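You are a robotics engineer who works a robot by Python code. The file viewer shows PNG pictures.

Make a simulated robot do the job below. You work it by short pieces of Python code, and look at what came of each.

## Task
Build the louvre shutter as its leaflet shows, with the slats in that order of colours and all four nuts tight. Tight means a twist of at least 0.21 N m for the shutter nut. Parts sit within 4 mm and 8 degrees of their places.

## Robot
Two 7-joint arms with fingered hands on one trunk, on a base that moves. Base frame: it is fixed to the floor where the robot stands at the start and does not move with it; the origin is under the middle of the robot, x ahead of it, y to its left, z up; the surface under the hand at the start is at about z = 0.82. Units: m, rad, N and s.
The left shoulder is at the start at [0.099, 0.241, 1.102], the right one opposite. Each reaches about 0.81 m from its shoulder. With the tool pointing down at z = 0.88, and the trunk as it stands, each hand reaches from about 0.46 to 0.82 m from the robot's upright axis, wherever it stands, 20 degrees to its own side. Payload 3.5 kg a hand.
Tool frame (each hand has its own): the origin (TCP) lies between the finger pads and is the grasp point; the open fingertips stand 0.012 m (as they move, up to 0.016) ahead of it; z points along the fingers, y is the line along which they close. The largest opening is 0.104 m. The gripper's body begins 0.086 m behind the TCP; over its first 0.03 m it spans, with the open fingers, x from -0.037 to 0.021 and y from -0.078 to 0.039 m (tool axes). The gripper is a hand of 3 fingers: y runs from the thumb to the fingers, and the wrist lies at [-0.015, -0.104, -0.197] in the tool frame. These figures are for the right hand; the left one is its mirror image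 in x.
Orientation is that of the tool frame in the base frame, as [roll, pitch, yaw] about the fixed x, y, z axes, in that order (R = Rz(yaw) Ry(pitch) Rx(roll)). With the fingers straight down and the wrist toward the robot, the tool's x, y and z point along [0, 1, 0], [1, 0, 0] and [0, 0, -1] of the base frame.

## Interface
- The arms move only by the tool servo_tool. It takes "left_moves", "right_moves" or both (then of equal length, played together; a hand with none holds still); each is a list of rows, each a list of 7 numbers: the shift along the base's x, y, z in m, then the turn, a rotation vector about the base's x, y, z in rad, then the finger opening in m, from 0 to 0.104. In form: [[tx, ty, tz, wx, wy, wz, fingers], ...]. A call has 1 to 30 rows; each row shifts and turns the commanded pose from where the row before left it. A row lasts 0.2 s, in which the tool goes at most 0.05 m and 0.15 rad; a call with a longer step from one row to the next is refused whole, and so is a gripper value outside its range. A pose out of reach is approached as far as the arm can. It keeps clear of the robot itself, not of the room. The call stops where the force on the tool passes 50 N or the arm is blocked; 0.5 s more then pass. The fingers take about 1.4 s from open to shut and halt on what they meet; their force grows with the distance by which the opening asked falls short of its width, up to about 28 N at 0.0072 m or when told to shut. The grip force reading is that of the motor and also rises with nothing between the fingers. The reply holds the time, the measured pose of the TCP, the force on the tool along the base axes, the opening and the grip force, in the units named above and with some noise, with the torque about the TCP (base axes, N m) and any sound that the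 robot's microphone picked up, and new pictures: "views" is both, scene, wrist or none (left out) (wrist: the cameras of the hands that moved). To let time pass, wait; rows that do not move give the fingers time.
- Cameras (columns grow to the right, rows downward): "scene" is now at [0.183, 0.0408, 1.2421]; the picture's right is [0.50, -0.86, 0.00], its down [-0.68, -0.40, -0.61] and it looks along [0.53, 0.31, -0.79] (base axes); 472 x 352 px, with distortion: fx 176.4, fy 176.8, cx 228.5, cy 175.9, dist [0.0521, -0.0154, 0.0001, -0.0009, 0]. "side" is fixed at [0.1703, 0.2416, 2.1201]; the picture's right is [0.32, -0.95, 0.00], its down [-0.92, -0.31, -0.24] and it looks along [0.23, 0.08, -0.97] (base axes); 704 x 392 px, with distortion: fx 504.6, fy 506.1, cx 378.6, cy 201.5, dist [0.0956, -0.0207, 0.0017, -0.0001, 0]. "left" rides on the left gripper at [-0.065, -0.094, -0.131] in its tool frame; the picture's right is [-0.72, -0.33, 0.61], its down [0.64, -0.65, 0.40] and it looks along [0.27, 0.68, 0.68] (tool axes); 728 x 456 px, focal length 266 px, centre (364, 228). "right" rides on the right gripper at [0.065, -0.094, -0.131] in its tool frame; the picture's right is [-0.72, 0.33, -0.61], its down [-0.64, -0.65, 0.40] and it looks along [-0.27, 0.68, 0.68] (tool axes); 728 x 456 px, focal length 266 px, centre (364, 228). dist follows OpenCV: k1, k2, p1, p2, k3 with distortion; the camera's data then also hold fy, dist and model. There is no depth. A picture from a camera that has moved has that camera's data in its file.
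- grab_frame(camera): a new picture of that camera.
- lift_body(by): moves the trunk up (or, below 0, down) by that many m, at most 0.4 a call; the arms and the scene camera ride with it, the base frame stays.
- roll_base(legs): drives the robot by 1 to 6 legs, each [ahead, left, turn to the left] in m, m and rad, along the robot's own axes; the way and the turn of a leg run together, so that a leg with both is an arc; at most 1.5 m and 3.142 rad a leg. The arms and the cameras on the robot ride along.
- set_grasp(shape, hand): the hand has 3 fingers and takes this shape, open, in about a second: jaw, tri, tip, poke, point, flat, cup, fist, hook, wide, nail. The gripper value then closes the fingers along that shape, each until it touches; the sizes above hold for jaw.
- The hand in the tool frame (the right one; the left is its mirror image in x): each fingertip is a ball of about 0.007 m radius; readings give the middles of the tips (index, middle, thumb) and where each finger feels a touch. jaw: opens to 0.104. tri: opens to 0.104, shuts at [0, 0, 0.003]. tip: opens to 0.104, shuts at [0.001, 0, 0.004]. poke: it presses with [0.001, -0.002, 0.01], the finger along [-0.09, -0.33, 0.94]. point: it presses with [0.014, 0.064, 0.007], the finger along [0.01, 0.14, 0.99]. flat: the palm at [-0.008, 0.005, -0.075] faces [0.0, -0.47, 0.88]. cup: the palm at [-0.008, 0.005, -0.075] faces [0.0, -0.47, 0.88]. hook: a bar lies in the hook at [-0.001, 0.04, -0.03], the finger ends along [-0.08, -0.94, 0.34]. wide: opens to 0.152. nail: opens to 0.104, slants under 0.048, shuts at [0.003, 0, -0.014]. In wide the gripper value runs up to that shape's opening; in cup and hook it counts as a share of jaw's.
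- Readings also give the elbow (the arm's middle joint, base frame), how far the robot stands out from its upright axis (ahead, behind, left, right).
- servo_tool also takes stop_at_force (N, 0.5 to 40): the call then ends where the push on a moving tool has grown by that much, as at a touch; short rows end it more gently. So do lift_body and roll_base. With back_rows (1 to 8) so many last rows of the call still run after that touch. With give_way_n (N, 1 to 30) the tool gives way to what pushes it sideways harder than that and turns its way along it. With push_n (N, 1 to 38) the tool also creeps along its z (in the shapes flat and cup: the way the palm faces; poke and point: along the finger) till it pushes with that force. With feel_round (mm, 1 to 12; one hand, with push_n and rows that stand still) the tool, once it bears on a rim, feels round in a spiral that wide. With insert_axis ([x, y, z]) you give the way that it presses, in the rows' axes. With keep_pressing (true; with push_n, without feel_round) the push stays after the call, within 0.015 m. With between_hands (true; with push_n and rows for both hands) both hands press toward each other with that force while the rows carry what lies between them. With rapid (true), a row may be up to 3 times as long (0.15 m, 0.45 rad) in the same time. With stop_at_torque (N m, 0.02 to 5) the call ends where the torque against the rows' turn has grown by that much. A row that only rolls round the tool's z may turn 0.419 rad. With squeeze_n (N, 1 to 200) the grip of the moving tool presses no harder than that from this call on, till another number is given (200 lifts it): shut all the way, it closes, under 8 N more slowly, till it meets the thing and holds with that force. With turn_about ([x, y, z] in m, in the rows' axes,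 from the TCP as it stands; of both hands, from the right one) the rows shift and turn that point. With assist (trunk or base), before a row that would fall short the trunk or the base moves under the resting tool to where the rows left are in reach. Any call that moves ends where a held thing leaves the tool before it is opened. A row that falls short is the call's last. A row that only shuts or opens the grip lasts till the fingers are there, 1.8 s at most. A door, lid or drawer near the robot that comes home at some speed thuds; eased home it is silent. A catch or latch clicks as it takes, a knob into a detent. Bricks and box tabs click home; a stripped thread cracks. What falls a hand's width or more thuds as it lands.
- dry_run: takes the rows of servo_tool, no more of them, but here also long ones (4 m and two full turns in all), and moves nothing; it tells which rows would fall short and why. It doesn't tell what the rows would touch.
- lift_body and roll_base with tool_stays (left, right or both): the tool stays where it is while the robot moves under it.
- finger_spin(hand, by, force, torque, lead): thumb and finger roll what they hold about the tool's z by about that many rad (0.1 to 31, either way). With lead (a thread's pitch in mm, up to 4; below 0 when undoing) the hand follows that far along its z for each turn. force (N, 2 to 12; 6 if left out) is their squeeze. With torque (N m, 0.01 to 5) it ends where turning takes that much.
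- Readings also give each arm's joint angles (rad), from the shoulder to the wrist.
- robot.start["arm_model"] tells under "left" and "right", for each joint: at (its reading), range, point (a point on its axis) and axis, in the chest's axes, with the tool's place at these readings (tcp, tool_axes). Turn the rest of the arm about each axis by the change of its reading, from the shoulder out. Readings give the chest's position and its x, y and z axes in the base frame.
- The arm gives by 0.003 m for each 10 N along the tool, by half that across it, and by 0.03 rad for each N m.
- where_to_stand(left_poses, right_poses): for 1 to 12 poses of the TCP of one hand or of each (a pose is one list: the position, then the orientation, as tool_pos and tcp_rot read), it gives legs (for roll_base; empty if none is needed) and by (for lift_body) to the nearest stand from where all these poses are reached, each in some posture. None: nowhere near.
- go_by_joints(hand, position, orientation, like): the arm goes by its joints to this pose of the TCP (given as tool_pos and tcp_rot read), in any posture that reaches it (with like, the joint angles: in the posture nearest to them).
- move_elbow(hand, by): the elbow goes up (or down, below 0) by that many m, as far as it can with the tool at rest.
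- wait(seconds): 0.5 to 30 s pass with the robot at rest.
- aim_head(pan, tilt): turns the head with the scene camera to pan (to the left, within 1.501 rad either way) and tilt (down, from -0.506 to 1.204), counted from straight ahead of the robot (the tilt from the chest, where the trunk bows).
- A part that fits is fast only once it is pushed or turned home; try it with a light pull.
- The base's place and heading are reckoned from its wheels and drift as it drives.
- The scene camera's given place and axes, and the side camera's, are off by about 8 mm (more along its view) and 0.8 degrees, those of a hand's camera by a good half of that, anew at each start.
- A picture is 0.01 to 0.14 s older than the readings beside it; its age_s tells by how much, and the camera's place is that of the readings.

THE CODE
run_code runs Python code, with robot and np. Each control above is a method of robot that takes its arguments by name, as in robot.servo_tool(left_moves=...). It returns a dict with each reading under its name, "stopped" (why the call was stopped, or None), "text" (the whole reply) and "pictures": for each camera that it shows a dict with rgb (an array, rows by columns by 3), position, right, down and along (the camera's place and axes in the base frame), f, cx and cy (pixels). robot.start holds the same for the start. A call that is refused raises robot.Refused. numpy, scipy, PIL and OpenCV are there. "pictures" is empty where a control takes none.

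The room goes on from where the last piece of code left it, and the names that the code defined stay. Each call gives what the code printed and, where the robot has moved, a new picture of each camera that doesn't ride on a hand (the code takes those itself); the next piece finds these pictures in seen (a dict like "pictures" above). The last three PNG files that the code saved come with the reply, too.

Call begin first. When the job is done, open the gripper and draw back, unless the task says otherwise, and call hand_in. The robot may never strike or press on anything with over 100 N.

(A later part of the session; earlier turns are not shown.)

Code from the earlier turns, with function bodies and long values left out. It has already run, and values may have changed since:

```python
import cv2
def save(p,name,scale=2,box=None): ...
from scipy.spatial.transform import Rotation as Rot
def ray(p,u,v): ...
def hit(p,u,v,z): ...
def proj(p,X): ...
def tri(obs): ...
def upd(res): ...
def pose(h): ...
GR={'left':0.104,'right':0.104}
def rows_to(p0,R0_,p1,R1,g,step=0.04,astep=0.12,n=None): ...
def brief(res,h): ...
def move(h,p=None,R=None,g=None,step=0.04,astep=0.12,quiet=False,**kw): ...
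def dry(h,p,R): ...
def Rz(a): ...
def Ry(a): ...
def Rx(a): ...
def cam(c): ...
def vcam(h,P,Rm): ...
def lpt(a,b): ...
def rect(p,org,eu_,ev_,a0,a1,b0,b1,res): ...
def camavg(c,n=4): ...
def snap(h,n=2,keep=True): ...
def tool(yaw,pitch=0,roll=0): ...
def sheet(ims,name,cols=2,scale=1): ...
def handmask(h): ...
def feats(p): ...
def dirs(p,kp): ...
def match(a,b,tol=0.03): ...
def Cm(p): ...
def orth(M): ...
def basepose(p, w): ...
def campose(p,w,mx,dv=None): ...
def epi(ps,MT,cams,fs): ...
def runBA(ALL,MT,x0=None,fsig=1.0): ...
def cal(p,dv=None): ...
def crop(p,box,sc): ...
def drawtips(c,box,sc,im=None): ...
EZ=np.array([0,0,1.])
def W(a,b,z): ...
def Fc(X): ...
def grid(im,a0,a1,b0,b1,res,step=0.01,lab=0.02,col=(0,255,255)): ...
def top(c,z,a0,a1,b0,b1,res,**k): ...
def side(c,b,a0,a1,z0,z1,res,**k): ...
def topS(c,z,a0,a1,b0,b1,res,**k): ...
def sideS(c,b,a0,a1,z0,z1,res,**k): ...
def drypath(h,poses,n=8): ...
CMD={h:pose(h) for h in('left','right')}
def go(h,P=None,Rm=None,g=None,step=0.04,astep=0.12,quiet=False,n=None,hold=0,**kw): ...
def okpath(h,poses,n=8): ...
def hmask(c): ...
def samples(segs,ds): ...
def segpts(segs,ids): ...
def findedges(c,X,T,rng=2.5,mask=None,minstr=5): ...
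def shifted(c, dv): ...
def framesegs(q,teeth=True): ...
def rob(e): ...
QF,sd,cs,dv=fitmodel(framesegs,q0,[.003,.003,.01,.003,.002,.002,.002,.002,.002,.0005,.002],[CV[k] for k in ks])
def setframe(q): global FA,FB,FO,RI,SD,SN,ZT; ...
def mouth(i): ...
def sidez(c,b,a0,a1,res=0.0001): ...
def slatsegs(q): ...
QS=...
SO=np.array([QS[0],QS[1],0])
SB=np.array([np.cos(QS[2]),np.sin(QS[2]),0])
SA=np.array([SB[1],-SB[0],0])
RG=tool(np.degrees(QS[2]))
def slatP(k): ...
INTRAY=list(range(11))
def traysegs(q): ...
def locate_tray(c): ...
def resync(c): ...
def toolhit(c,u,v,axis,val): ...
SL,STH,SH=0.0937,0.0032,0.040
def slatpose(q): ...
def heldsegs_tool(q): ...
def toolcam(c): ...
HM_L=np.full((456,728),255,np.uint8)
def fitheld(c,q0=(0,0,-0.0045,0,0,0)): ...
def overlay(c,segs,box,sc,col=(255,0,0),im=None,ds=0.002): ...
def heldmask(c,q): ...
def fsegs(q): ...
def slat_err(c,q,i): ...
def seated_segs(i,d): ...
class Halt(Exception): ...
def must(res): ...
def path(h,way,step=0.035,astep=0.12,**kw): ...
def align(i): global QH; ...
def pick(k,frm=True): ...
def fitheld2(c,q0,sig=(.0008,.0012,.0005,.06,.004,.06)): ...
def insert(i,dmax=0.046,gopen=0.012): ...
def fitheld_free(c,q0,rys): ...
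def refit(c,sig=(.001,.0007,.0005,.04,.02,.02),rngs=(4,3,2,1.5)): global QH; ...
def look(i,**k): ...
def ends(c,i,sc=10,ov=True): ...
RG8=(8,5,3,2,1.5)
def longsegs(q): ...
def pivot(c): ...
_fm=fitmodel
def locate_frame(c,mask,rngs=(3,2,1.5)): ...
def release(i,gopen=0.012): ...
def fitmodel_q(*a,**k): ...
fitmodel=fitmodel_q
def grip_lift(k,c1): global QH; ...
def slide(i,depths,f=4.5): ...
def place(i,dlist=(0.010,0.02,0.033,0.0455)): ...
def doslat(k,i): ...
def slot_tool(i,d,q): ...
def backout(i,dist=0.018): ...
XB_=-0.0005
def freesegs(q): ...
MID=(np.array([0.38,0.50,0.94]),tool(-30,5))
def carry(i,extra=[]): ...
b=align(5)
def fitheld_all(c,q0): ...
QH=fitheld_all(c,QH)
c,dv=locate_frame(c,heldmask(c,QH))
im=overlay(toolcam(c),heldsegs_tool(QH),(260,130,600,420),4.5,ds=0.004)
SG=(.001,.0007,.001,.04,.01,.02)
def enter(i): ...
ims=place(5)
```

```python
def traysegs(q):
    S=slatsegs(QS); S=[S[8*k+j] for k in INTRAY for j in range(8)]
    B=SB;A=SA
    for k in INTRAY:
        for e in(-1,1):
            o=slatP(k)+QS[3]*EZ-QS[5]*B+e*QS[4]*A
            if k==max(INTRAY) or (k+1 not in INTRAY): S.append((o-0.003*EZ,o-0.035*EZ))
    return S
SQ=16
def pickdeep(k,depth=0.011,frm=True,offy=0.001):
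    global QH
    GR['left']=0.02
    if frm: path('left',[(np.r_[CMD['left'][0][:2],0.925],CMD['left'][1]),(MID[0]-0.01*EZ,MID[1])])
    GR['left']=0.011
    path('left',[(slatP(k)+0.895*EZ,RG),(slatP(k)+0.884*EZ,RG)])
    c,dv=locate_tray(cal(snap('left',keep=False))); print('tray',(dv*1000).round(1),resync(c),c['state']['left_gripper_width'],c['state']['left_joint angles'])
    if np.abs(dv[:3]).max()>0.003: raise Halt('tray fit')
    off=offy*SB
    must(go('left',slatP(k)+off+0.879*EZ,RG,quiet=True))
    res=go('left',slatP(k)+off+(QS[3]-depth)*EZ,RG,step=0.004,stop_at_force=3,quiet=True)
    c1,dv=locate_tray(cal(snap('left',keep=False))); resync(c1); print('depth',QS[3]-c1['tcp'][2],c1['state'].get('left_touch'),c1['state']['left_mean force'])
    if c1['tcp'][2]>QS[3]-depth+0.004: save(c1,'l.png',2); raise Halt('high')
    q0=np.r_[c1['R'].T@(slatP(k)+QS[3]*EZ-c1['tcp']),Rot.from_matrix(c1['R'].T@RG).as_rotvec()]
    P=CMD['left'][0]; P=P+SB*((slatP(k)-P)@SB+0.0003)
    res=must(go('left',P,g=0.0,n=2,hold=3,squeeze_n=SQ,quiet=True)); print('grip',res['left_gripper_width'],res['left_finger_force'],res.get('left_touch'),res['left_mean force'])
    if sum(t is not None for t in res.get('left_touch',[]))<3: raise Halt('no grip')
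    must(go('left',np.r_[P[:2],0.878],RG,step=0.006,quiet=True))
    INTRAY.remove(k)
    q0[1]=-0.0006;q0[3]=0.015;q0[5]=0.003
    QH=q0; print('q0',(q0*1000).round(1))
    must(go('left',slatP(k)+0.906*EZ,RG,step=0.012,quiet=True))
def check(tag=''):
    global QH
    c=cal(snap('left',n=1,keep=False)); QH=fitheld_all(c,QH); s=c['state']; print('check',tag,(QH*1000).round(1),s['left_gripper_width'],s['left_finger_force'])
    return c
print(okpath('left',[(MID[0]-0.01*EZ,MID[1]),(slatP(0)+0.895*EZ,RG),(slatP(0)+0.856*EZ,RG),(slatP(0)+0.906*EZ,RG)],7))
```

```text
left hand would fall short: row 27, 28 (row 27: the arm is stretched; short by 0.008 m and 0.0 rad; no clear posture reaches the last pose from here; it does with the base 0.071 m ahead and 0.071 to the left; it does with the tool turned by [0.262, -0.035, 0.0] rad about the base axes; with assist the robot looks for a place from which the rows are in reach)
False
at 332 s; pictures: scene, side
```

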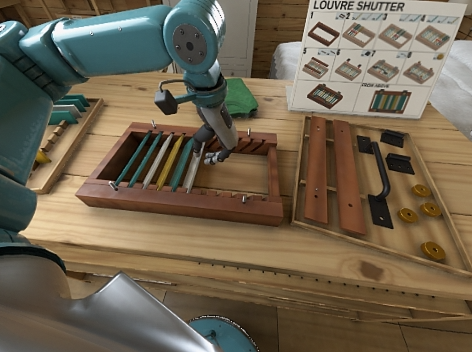

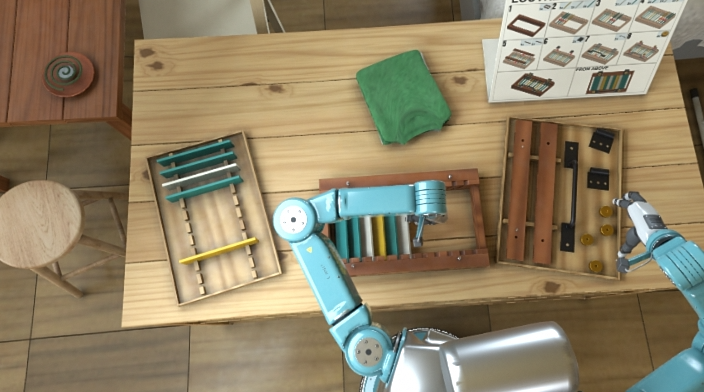

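```python
import inspect
def pickdeep(k,depth=0.011,frm=True,offy=0.001,sa=0.0):
    global QH
    GR['left']=0.02
    if frm: path('left',[(np.r_[CMD['left'][0][:2],0.925],CMD['left'][1]),(MID[0]-0.01*EZ,MID[1])])
    GR['left']=0.011
    path('left',[(slatP(k)+sa*SA+0.90*EZ,RG),(slatP(k)+0.884*EZ,RG)])
    c,dv=locate_tray(cal(snap('left',keep=False))); print('tray',(dv*1000).round(1),resync(c),c['state']['left_gripper_width'],c['state']['left_joint angles'])
    if np.abs(dv[:3]).max()>0.003: raise Halt('tray fit')
    off=offy*SB
    must(go('left',slatP(k)+off+0.879*EZ,RG,quiet=True))
    res=go('left',slatP(k)+off+(QS[3]-depth)*EZ,RG,step=0.004,stop_at_force=3,quiet=True)
    c1,dv=locate_tray(cal(snap('left',keep=False))); resync(c1); print('depth',QS[3]-c1['tcp'][2],c1['state'].get('left_touch'),c1['state']['left_mean force'])
    if c1['tcp'][2]>QS[3]-depth+0.004: save(c1,'l.png',2); raise Halt('high')
    q0=np.r_[c1['R'].T@(slatP(k)+QS[3]*EZ-c1['tcp']),Rot.from_matrix(c1['R'].T@RG).as_rotvec()]
    P=CMD['left'][0]; P=P+SB*((slatP(k)-P)@SB+0.0003)
    res=must(go('left',P,g=0.0,n=2,hold=3,squeeze_n=SQ,quiet=True)); print('grip',res['left_gripper_width'],res['left_finger_force'],res.get('left_touch'),res['left_mean force'])
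    if sum(t is not None for t in res.get('left_touch',[]))<3: raise Halt('no grip')
    must(go('left',np.r_[P[:2],0.88],RG,step=0.006,quiet=True))
    INTRAY.remove(k)
    q0[1]=-0.0006;q0[3]=0.015;q0[5]=0.003
    QH=q0; print('q0',(q0*1000).round(1))
    path('left',[(slatP(k)+sa*SA+0.91*EZ,RG)],step=0.012)
print(okpath('left',[(MID[0]-0.01*EZ,MID[1]),(slatP(0)+0.05*SA+0.9*EZ,RG),(slatP(0)+0.884*EZ,RG),(slatP(0)+0.856*EZ,RG),(slatP(0)+0.88*EZ,RG),(slatP(0)+0.05*SA+0.91*EZ,RG)],5))
pickdeep(0,sa=0.05); c=check('lift')
save(overlay(toolcam(c),heldsegs_tool(QH),(220,130,600,420),3,ds=0.004),'l.png',1)
```

```text
True
tray [-0.3  1.1 -0.3 -0.3 -0.5  0.1] (array([ 0.7, -0.4, -1. ]), array([ 1.5, -1.1,  1.4])) 0.0113 [1.969, 1.269, -1.281, 0.209, 1.491, -1.1, -0.501]
depth 0.010666857174442712 None [0.31, -0.03, -0.35]
grip 0.0026 16.4 [[-0.0069, 0.003, 0.004], [0.0111, 0.0032, 0.0039], [-0.0008, -0.0034, 0.0024]] [0.75, 0.6, 0.09]
q0 [  0.1  -0.6 -10.7  15.   -0.1   3. ]
n [172] med [0.2]
check lift [ -0.6  -0.7 -10.9  42.4  17.  -29.8] 0.0027 16.0
at 348 s; pictures: scene, side, l.png
```

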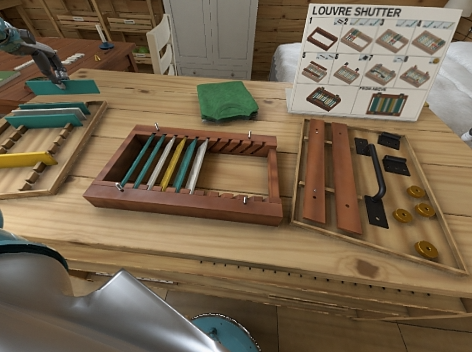

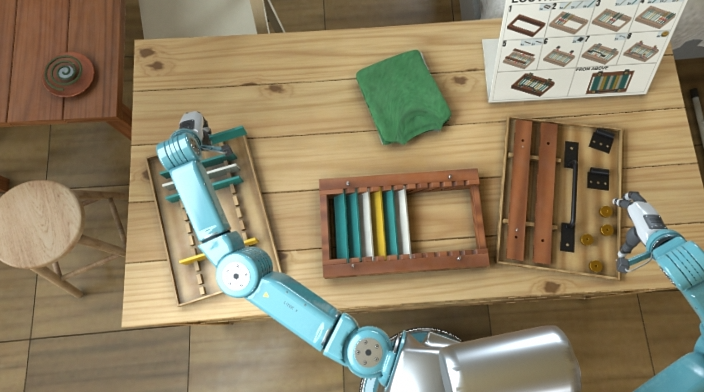

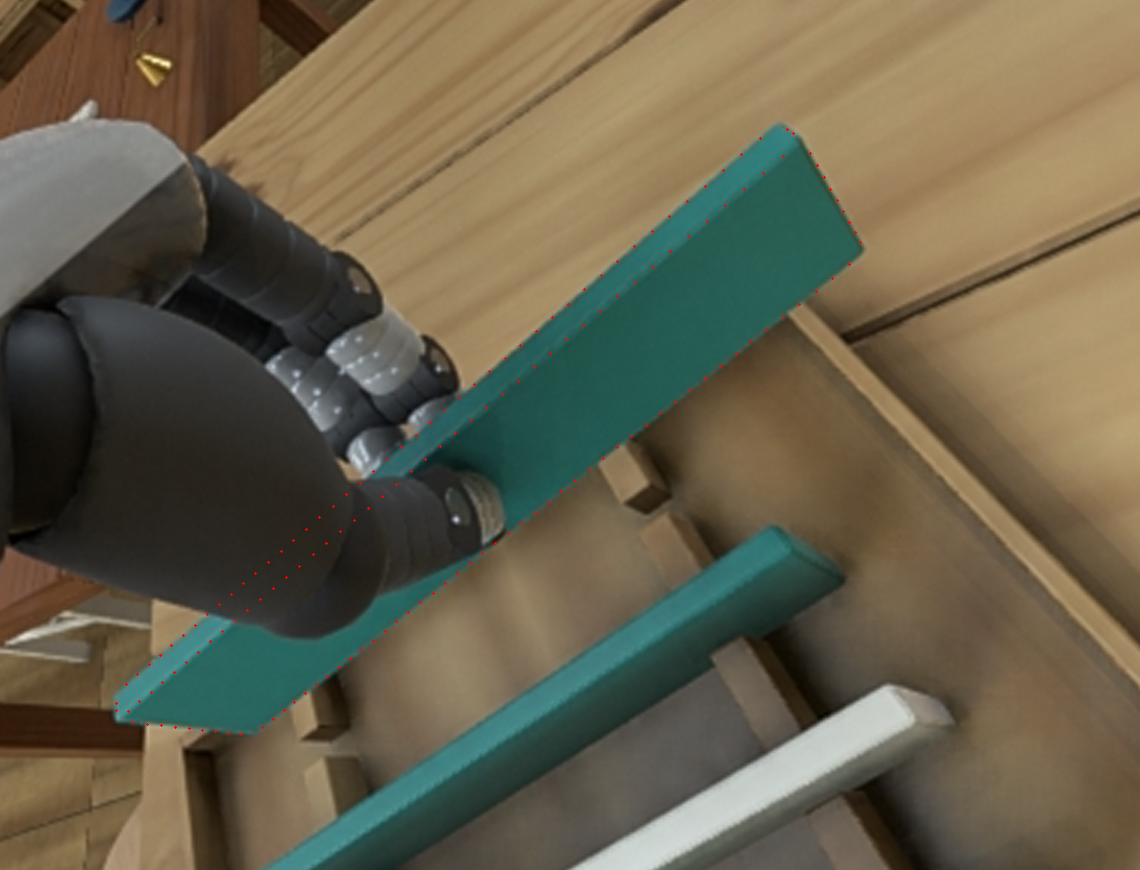

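```python
def carry2(i,via=[]):
    for w in via:
        path('left',[w],step=0.025,astep=0.08)
    path('left',[MID],step=0.025,astep=0.08); check('mid')
    P1,R1=slot_tool(i,-0.02,QH)
    path('left',[(P1+0.028*EZ,R1)],step=0.025,astep=0.08); check('over')
    P1,R1=slot_tool(i,-0.018,QH)
    must(go('left',P1,R1,step=0.008,astep=0.05,stop_at_force=3,quiet=True))
    c=check('near'); c,er=look(i,sig=SG)
    im=overlay(toolcam(c),heldsegs_tool(QH),(230,130,570,420),2.3,ds=0.004)
    return overlay(c,framesegs(QF),(230,130,570,420),2.3,(0,255,0),im,ds=0.004)
b=carry2(6,[(np.array([0.43,0.70,0.925]),tool(20))]); save(b,'b.png',1)
ims=place(6,(0.010,0.02,0.033,0.044)); sheet(ims,'l.png')
```

```text
n [170] med [0.2]
check mid [  1.3  -1.2 -11.3  32.4  -1.3  -9.6] 0.0026 15.7
n [171] med [0.28]
check over [  0.5   0.2 -10.9  77.2  10.4  -6.7] 0.0026 16.0
n [170] med [0.2]
check near [  0.3   0.4 -10.7  80.5  14.4  -9.4] 0.0026 15.9
err [[0.8, 0.6, -18.6], [0.8, -0.1, -20.0]] [ 0.4  0.4 -0.2] held [  0.3   0.4 -10.7  80.7  15.   -9.8] dv [ 0.8  0.3 -0.4 -1.1 -0.7 -0.8] F [0.1 0.4 0.2]
err [[-1.1, 0.2, -8.8], [-1.1, -3.7, -8.0]] [-0.4 -0.3 -1.2] held [  0.1   0.3 -10.7  78.6  15.6 -25. ] dv [ 0.  -0.3 -0.6 -0.9 -0.4 -0. ] F [ 0.3 -0.   0.1]
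err [[-0.4, -1.1, -4.6], [-0.4, -0.6, -5.1]] [0.  0.1 0.2] held [  0.    0.3 -10.7  78.3  16.  -25.3] dv [-0.2  0.1  0.5 -0.9 -0.7 -0.7] F [ 0.3 -0.1  0.2]
err [[-0.2, 0.1, 3.0], [-0.2, -0.7, 2.6]] [ 0.2  0.1 -0.2] held [  0.    0.3 -10.8  80.8  16.1 -32.4] dv [ 0.1  0.1 -1.2 -0.7 -0.5  0.7] F [-0.  0. -0.]
0.01 err [[-0.9, 0.3, 11.1], [-0.9, -0.5, 10.7]] pivot [ 3.9 -0.1] F [ 0.5 -0.4 -0. ] dv [ 0.2 -0.2 -0.4]
0.02 err [[-0.7, -0.2, 19.0], [-0.7, -0.1, 19.9]] pivot [ 5.3 -0.3] F [-0.   0.1  0.6] dv [ 0.1 -0.2 -0.2]
left t 368.9 pos [0.4519 0.2183 0.8664] err mm [ 0.2 -1.5  2.6] mrad [-6. -2.  2.] F [1.2, -0.1, -0.5] w 0.0024 gf 15.7 | stop: stopped in row 5 (left hand): the force on the tool changed by as much as was asked; the commanded pose now lies on the row's line, as far along as the tool got 
0.033 err [[-1.0, 0.5, 29.3], [-1.0, 0.2, 29.6]] pivot [ 2.6 -0.5] F [ 1.7  0.2 -0.4] dv [-0.4 -0.4 -0.4]
0.033 err [[-0.6, -0.5, 33.6], [-0.6, 0.5, 33.1]] pivot [-10.6  -0.6] F [0.2 1.  0.3] dv [ 0.3 -0.4 -0.5]
0.044 err [[-0.4, -0.0, 43.4], [-0.4, -0.4, 44.1]] pivot [-9.  -1.1] F [-0.1  0.9  0.1] dv [ 0.5 -0.4 -0.1]
after [-1.3 -0.1 -0.5 -1.1 -0.7 -0.3]
at 376 s; pictures: scene, side, b.png, l.png
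```

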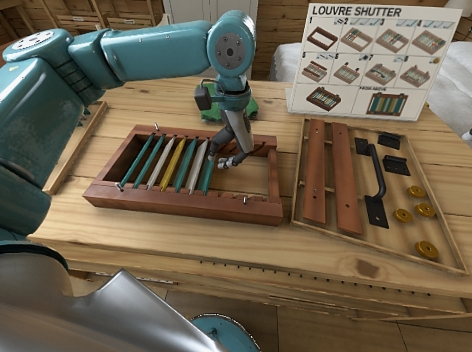

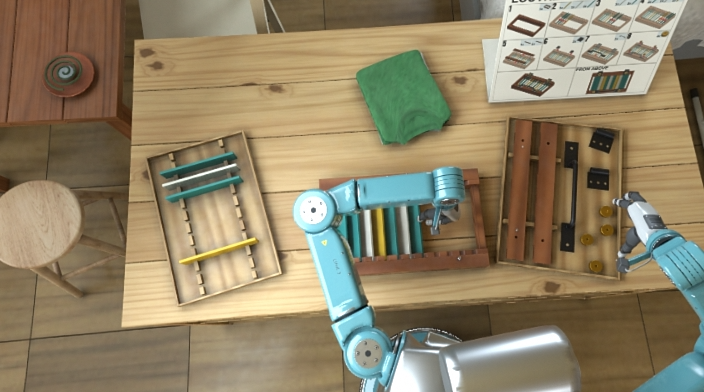

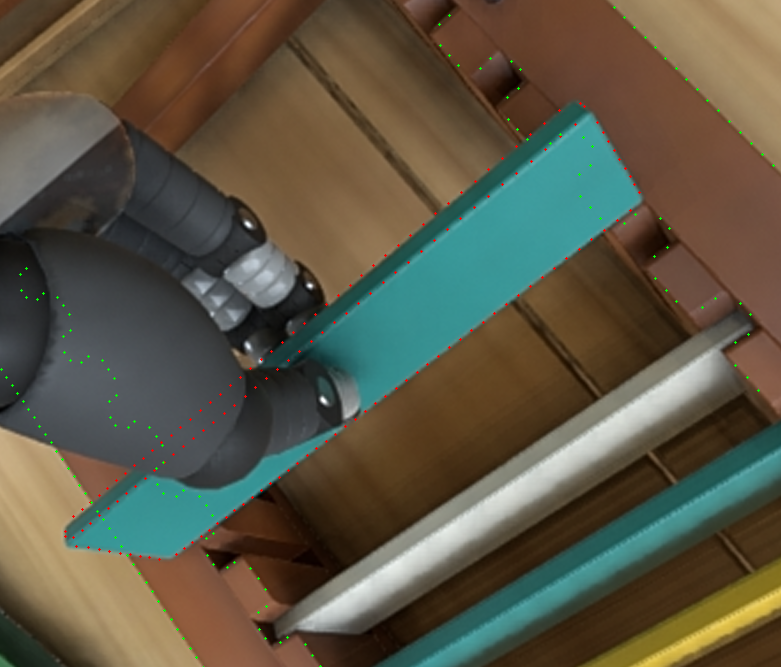

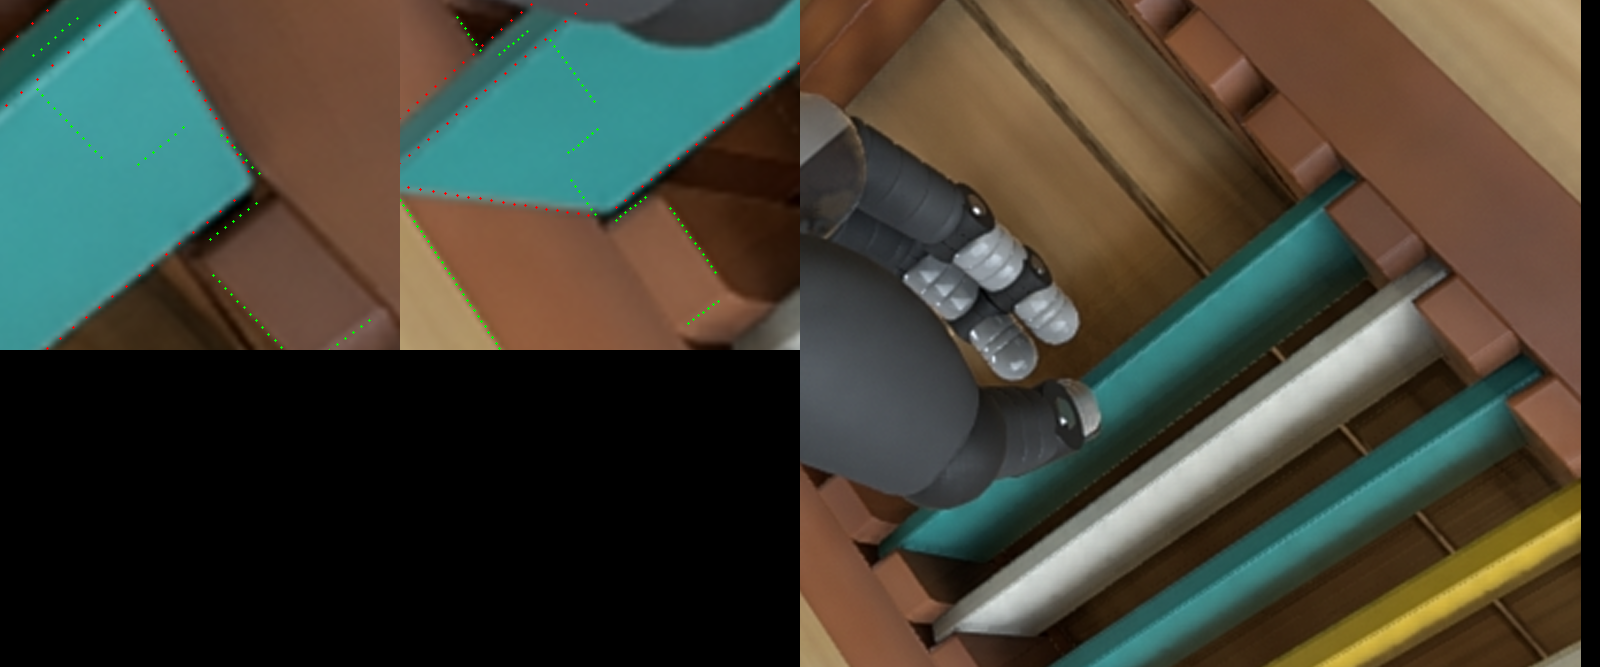

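```python
pickdeep(8,offy=0.0); check('lift')
b=carry2(7,[(slatP(8)+0.925*EZ+0.03*SA,RG)]); save(b,'b.png',1)
ims=place(7,(0.010,0.02,0.033,0.044)); sheet(ims,'l.png')
```

```text
tray [ 0.6  0.9 -0.2 -0.4  0.5  0.8] (array([1.9, 1.2, 2.4]), array([-0.8, -6.9, -3. ])) 0.0108 [2.026, 2.44, -1.421, 1.901, 1.492, -1.197, 0.077]
depth 0.012128955549150833 None [-0.1, -0.02, 0.03]
grip 0.002 15.8 [[-0.0058, 0.0034, 0.0045], [0.0105, 0.0032, 0.0042], [0.0, -0.0041, 0.0018]] [1.97, 0.75, -0.09]
q0 [  0.7  -0.6 -12.1  15.   -5.7   3. ]
n [172] med [0.1]
check lift [  0.1  -1.5 -12.6  23.    9.4  -7.4] 0.0017 16.4
n [166] med [0.23]
check mid [  0.6  -1.9 -13.4  37.5 -18.4  23. ] 0.0017 16.1
n [174] med [0.23]
check over [  0.   -0.1 -12.5  85.8   7.1  -5.7] 0.0017 15.6
n [170] med [0.14]
check near [ -0.3   0.3 -12.2  94.2  13.2 -10. ] 0.0017 16.2
err [[-5.3, 0.8, -17.4], [-5.3, 0.6, -18.4]] [ 0.3  0.3 -0.1] held [ -0.2   0.3 -12.3  93.8  12.6  -9.5] dv [ 0.3  0.3  0.6 -0.8 -1.1 -0.4] F [ 0.1  0.3 -0.1]
err [[0.4, -1.1, -8.7], [0.4, -0.3, -8.4]] [ 0.3 -0.1  0.2] held [ -0.2   0.3 -12.3  96.1  12.4  -9.3] dv [ 0.   0.3 -0.1 -0.6 -0.4  0.1] F [0.1 0.1 0.3]
err [[0.1, -0.3, -5.5], [0.1, -1.0, -4.3]] [-0.1 -0.4 -0.2] held [ -0.2   0.4 -12.2  97.1  12.5  -9.6] dv [ 0.2  0.6 -0.1 -1.2 -0.6 -0.5] F [-0.1  0.6  0. ]
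err [[-0.1, 0.3, 3.1], [-0.1, -0.8, 1.5]] [ 0.   0.5 -0.3] held [ -0.2   0.3 -12.2  97.3  15.  -12.8] dv [-0.4 -0.7 -1.  -1.2  0.1 -0.3] F [-0.5 -0.   0.4]
0.01 err [[-0.1, -0.1, 9.9], [-0.1, 0.0, 9.9]] pivot [-7.4 -0.2] F [-0.2 -0.3  0.1] dv [-0.5 -0.1  0.1]
0.02 err [[-0.6, -0.6, 20.4], [-0.6, -0.5, 20.2]] pivot [-10.   -0.1] F [ 0.5 -0.1  0. ] dv [ 0.6 -0.1 -0.5]
0.033 err [[-0.6, 0.1, 33.1], [-0.6, 0.1, 32.9]] pivot [-32.2  -0.5] F [ 0.4 -0.  -0.1] dv [-0.5  0.2 -0.2]
0.044 err [[-0.9, 0.3, 43.5], [-0.9, 0.4, 43.3]] pivot [-14.4  -0.5] F [ 0.7 -0.3 -0.3] dv [-0.3  0.7  0.6]
after [ 0.5  0.2 -0.4 -1.7  0.4  0. ]
at 417 s; pictures: scene, side, b.png, l.png
```

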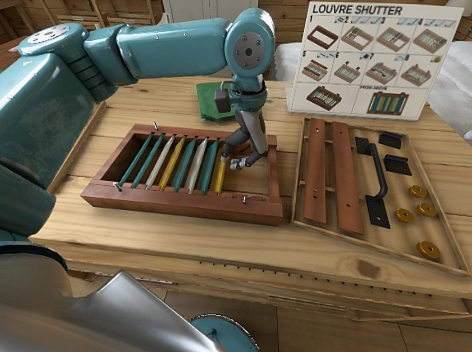

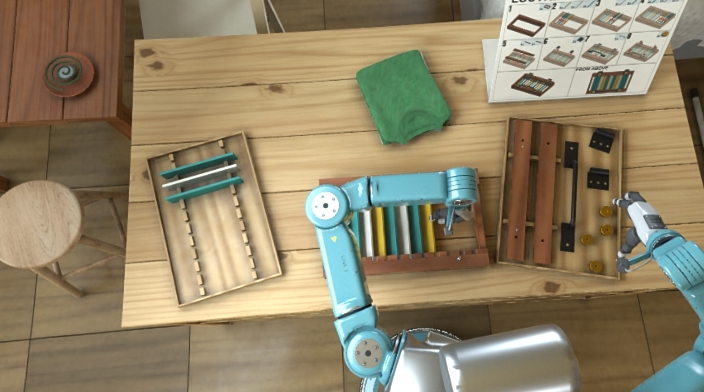

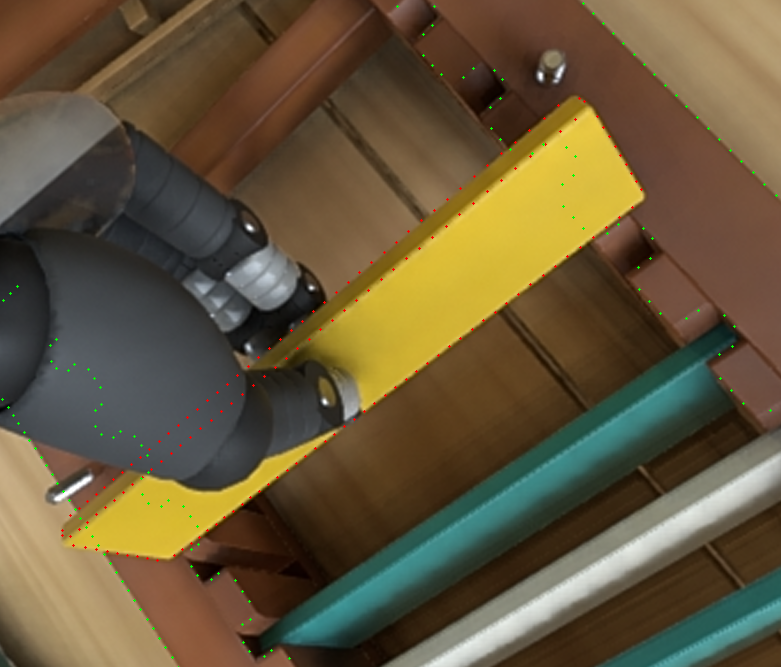

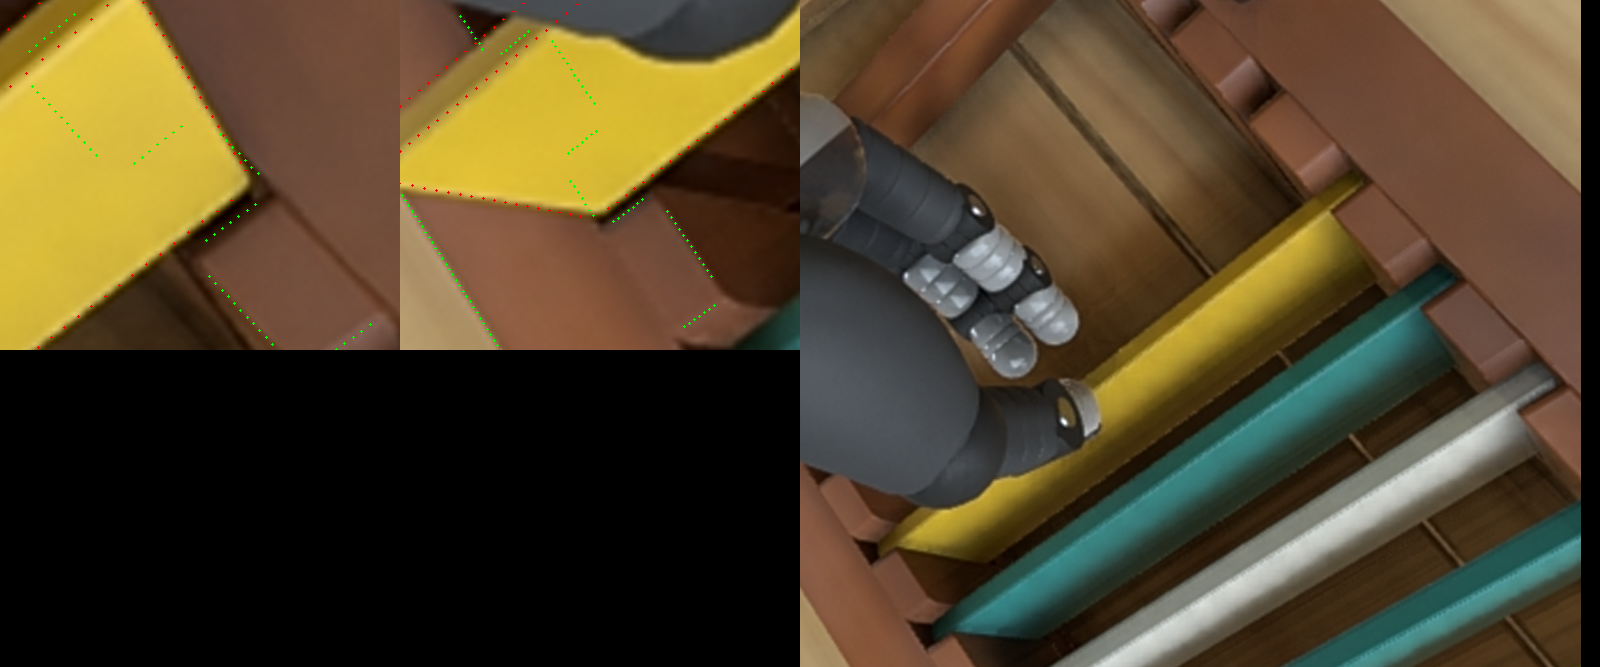

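```python
def carry2(i,via=[]):
    for w in via:
        path('left',[w],step=0.025,astep=0.08)
    path('left',[MID],step=0.025,astep=0.08); check('mid')
    P1,R1=slot_tool(i,-0.02,QH)
    path('left',[(P1+0.028*EZ,R1)],step=0.025,astep=0.08); c=check('over')
    c,dv=locate_frame(c,heldmask(c,QH)); print('over sync',resync(c))
    P1,R1=slot_tool(i,-0.018,QH)
    must(go('left',P1+0.022*EZ,R1,step=0.008,astep=0.05,quiet=True))
    must(go('left',P1,R1,step=0.008,astep=0.05,stop_at_force=3,quiet=True))
    c=check('near'); c,er=look(i,sig=SG)
    im=overlay(toolcam(c),heldsegs_tool(QH),(230,130,570,420),2.3,ds=0.004)
    return overlay(c,framesegs(QF),(230,130,570,420),2.3,(0,255,0),im,ds=0.004)
pickdeep(1,sa=0.0); check('lift')
path('left',[(slatP(6)+0.91*EZ,RG)],step=0.02)
c=check('comb'); c,dv=locate_tray(c); print(dv*1000,resync(c))
im=topS(c,0.840,-0.11,0.11,-0.12,0.14,0.0002)
for kk in range(11):
    y=int(round((0.14-(5-kk)*QS[6])/0.0002)); cv2.line(im,(0,y),(1100,y),(255,0,0),1)
save(im,'l.png',1)
```

```text
tray [-0.3 -0.  -0.2 -0.   0.1 -0.2] (array([-1. ,  0.6, -1.3]), array([-5.9,  1.6, -0.6])) 0.0096 [1.82, 1.587, -1.295, 0.791, 1.538, -1.1, -0.201]
depth 0.009044410057025276 None [-0.1, 0.25, 0.08]
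grip 0.0018 16.0 [[-0.0059, 0.0029, 0.0035], [0.0107, 0.0031, 0.0043], [-0.0002, -0.0041, 0.0035]] [0.24, 0.57, -0.12]
q0 [ 0.2 -0.6 -9.1 15.   4.2  3. ]
n [170] med [0.15]
check lift [  0.1  -1.2 -10.1  10.6   3.4  -1.5] 0.002 16.7
n [172] med [0.08]
check comb [  0.3  -0.4 -10.3  37.1  -6.5 -15.6] 0.002 16.3
[ 1.0737  0.889   1.2139  0.0598 -0.2358  0.1256] (array([-1.2, -1.2,  0.1]), array([ 1.2,  6. , -0.4]))
at 433 s; pictures: scene, side, l.png
```

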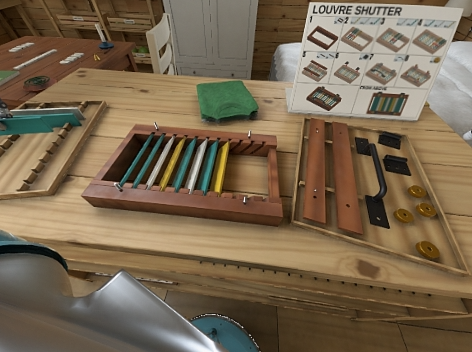

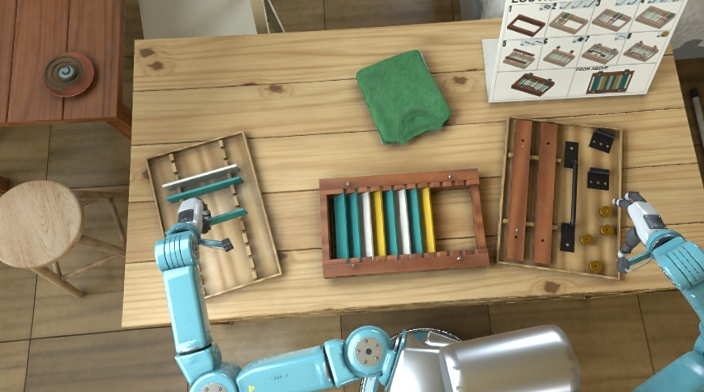

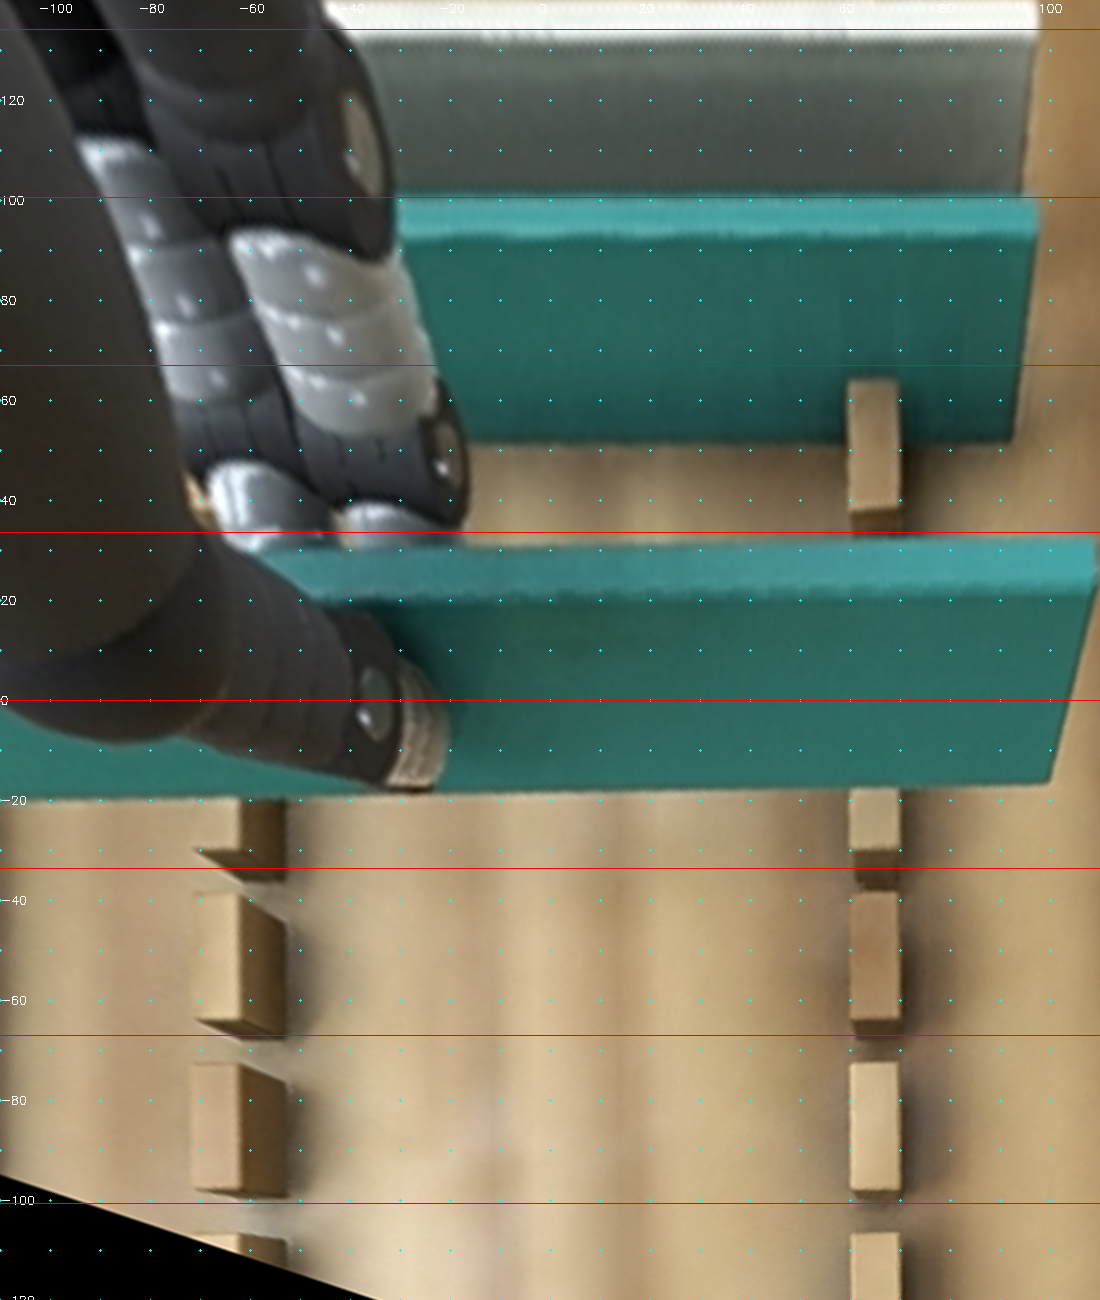

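```python
def combsegs(q):
    S=[]; z=0.8408+q[0]; hw=0.0042+q[1]
    for kk in range(3,10):
        b0=(5-kk)*QS[6]-hw+q[2]; b1=(4-kk)*QS[6]+hw+q[2]
        for e in(-1,1):
            a0=e*0.065-0.005+q[3];a1=a0+0.01
            f=lambda a,b:SO+a*SA+b*SB+z*EZ
            S+= [(f(a0+.001,b0),f(a1-.001,b0)),(f(a0+.001,b1),f(a1-.001,b1)),(f(a0,b0-.002),f(a0,b1+.002)),(f(a1,b0-.002),f(a1,b1+.002))]
    return S
QC,sd,_,_=_fm(combsegs,[0,0,0,0],[.002,.001,.002,.002],[c],ds=0.002,vsig=(1e-6,1e-6),masks=[heldmask(c,QH)]); print(QC*1000,sd*1000)
def comb_tool(k,zb,q):
    o,Rh=slatpose(q); Rm=RG@Rh.T; top_=slatP(k)+QC[2]*SB+(zb+SH)*EZ
    return top_-Rm@o,Rm
def look_comb(k):
    c=cal(snap('left',keep=False)); refit(c,sig=SG,rngs=RG8)
    c=fitmodel(lambda q:combsegs(QC),[0],[1],[c],ds=0.002,vsig=(0.001,0.0012),masks=[heldmask(c,QH)])[2][0]; resync(c)
    o,Rh=slatpose(QH); Rs=c['R']@Rh; T=c['tcp']+c['R']@o
    e=np.array([RG.T@(T+Rs@np.array([s*0.065,0,SH])-slatP(k)-QC[2]*SB-0.841*EZ)-[s*0.065,0,0] for s in(-1,1)])*1000
    print(e.round(1).tolist(),(QH*1000).round(1),c['state']['left_mean force']); return c,e
go('left',*comb_tool(6,0.85,QH),step=0.008,quiet=True); c,e=look_comb(6)
go('left',*comb_tool(6,0.8445,QH),step=0.003,quiet=True); c,e=look_comb(6)
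if np.abs(e[:,1]).max()<0.9:
    go('left',*comb_tool(6,0.837,QH),step=0.002,stop_at_force=2.5,quiet=True); c,e=look_comb(6)
save(overlay(toolcam(c),heldsegs_tool(QH),(230,130,570,420),4,ds=0.004),'l.png',1)
```

```text
n [183] med [0.24]
[ 2.2159  0.1089 -1.893  -0.0115] [0.192  0.066  0.0705 0.0614]
[[0.1, 0.2, -9.7], [0.1, 0.4, -8.9]] [  0.3  -0.6 -10.5  38.9  -6.3 -16.4] [0.26, 0.17, -0.35]
[[-0.2, -0.0, -3.6], [-0.2, 0.1, -4.1]] [  0.3  -0.6 -10.6  37.4  -6.4 -16.1] [-0.24, 0.03, 0.0]
[[1.4, -0.2, 3.8], [1.4, -0.1, 3.5]] [  0.3  -0.7 -10.7  36.8  -7.6 -16. ] [-0.15, -0.25, -0.21]
at 437 s; pictures: scene, side, l.png
```

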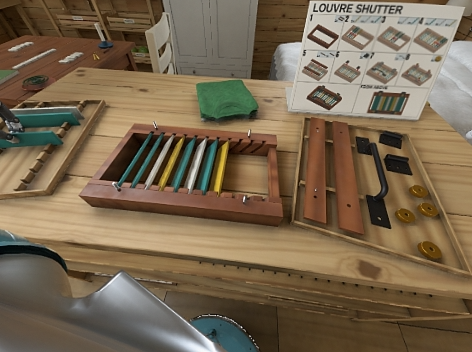

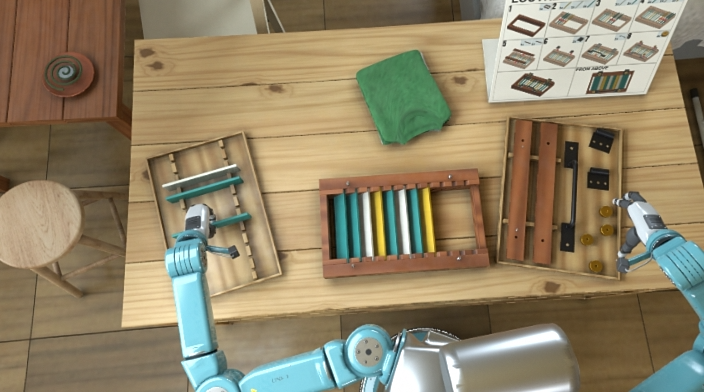

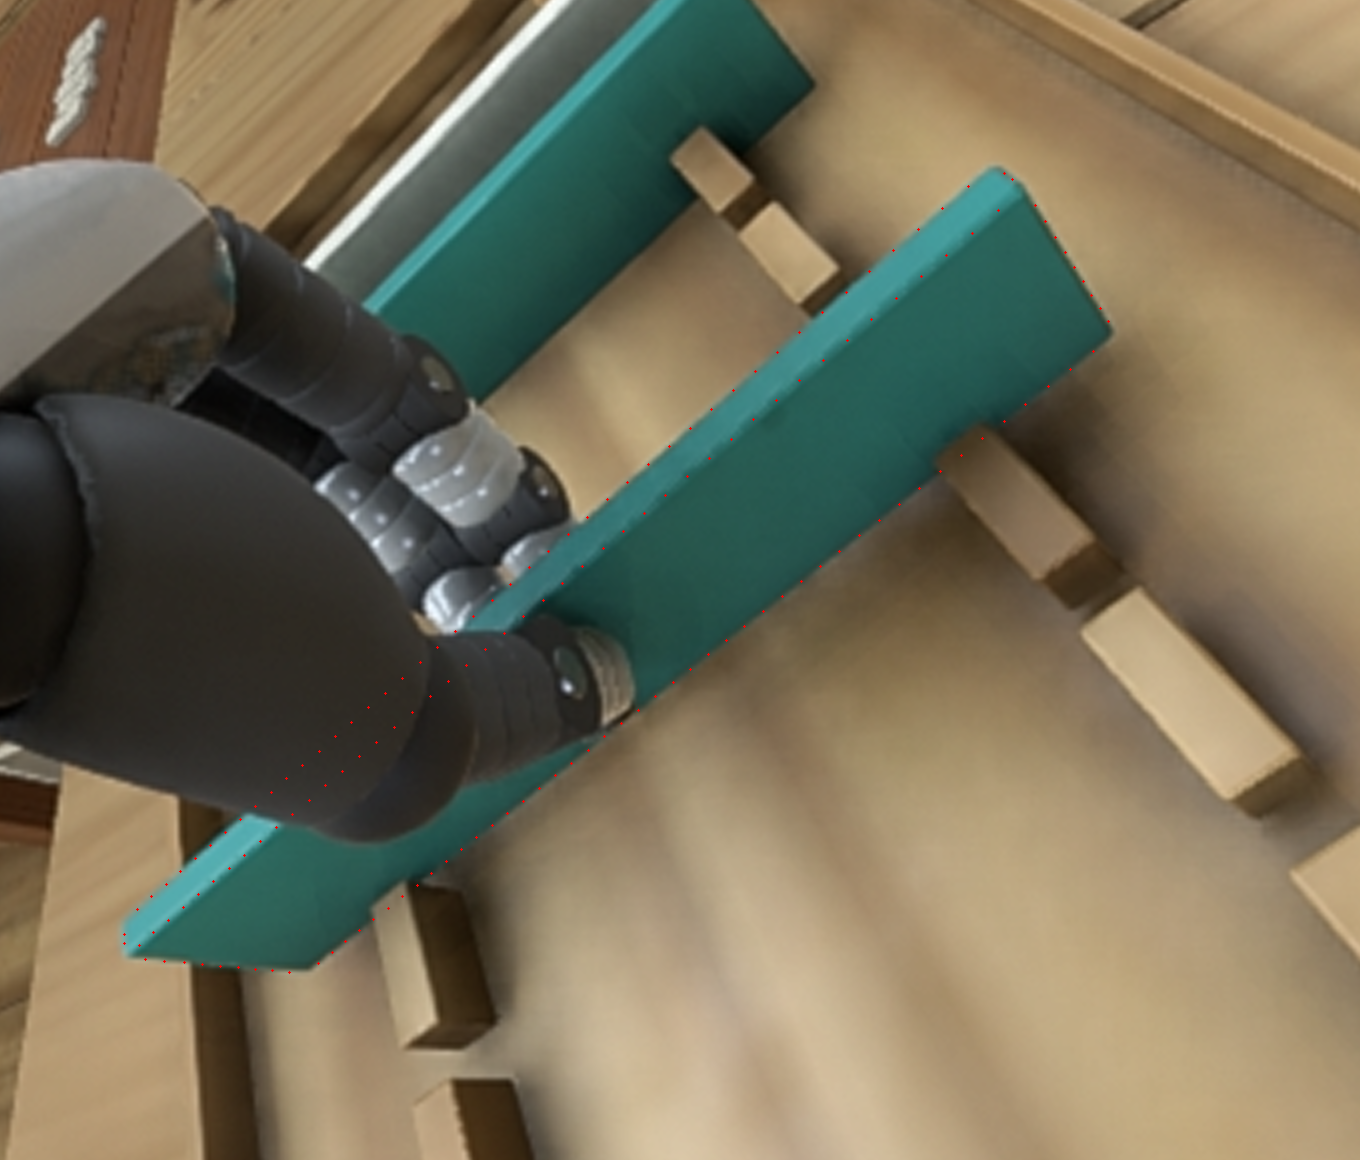

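```python
go('left',*comb_tool(6,0.8278,QH),step=0.003,stop_at_force=2.5)
go('left',g=0.014,hold=2,quiet=True)
must(go('left',np.r_[CMD['left'][0][:2],0.895],RG,step=0.008,stop_at_force=3,quiet=True))
pickdeep(2,frm=False); check('lift')
b=carry2(8,[(np.array([0.40,0.68,0.925]),tool(20))]); save(b,'b.png',1)
ims=place(8,(0.010,0.02,0.033,0.044)); sheet(ims,'l.png')
```

```text
left t 439.1 pos [0.2758 0.708  0.8563] err mm [-0.4 -1.3 -0.8] mrad [5. 2. 9.] F [0.1, -0.4, 0.1] w 0.0021 gf 15.9 | stop: stopped in row 4 (left hand): the force on the tool changed by as much as was asked; the commanded pose now lies on the row's line, as far along as the tool got 
tray [-0.2  0.7  0.1  0.1  0.  -0.2] (array([ 1.4,  0.3, -0.3]), array([-2.1, -0.9, -7.9])) 0.0107 [1.782, 1.754, -1.326, 1.059, 1.564, -1.07, -0.086]
depth 0.01104049781101546 None [0.06, 0.06, 0.37]
grip 0.0013 16.0 [[-0.007, 0.0027, 0.0039], [0.011, 0.0033, 0.005], [0.0001, -0.0044, 0.0024]] [1.11, 0.69, 0.37]
q0 [ -1.1  -0.6 -11.   15.    1.5   3. ]
n [175] med [0.21]
check lift [ -0.6  -2.4 -11.8  -9.  -29.3 -16.4] 0.0013 16.2
n [158] med [0.17]
check mid [ -0.9  -2.4 -11.8  -7.2  -0.3 -78.2] 0.0014 16.2
n [175] med [0.2]
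check over [ -0.5  -1.2 -11.6  32.6   2.4 -59.6] 0.002 15.9
over sync (array([-0.3, -2.5,  0.2]), array([ 0.9, -1.9,  2.9]))
n [174] med [0.16]
check near [ -0.6  -0.4 -11.1  53.    7.1 -48.2] 0.0021 15.7
err [[-1.3, -1.7, -17.2], [-1.3, 1.2, -17.2]] [1.  0.  0.9] held [ -0.5  -0.6 -11.3  51.3   5.3 -46.7] dv [-0.5 -0.4 -0.2 -0.8 -0.5 -0.2] F [-0.2  0.4  0.5]
err [[-0.4, -0.3, -10.1], [-0.4, -0.7, -10.1]] [ 0.3  0.  -0.1] held [ -0.5  -0.6 -11.3  52.1   5.  -46.3] dv [-0.6 -0.5 -0.2 -0.7  0.1 -0.5] F [-0.2  0.6 -0.1]
err [[0.2, 0.1, -3.9], [0.2, -0.4, -3.9]] [-0.1  0.  -0.1] held [ -0.5  -0.5 -11.3  54.8   4.8 -45.9] dv [ 0.3 -0.   0.4 -1.3 -0.8 -1.2] F [ 0.2  0.3 -0.1]
err [[-0.2, -6.7, -7.5], [-0.5, 2.7, -7.2]] [ 1.  -0.1  2.9] held [ -0.6  -0.3 -10.9  73.9   0.4   6.9] dv [-0.5  0.4 -0.2 -0.8 -0.2 -0.6] F [-0.1  0.4  0.3]
err [[0.1, -0.5, -4.5], [0.1, 1.0, -5.3]] [-0.1  0.2  0.5] held [ -0.4  -0.5 -11.1  68.8   5.1   6.5] dv [ 0.4  0.1  0.  -0.8 -0.4  0.2] F [ 0.2 -0.3 -0.6]
err [[-1.9, -0.3, -8.8], [-2.0, 0.7, -5.5]] [-0.1 -1.   0.3] held [ -0.6  -0.4 -10.9  68.5 -12.1   9.7] dv [-0.1 -0.  -0.4 -0.4 -0.2  0.5] F [-0.4  0.3  0.2]
err [[-0.5, 0.1, -5.4], [-0.5, -2.6, -4.2]] [-0.3 -0.4 -0.8] held [ -0.7  -0.6 -10.9  65.1 -12.6   0.7] dv [ 0.3  0.8 -0.1 -0.7 -0.3 -0.5] F [0.2 0.3 0.4]
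Traceback (most recent call last):
  File "code63", line 7, in <module>
    ims=place(8,(0.010,0.02,0.033,0.044)); sheet(ims,'l.png')
  File "code46", line 42, in place
    ims=enter(i); slide(i,dlist); a=release(i)
  File "code56", line 10, in enter
    else: sheet(ends(c,i,5),'l.png',2,2); raise Halt('no align')
                                          ^^^^^^^^^^^^^^^^^^^^^^
Halt: no align
at 471 s; pictures: scene, side, b.png, l.png
```

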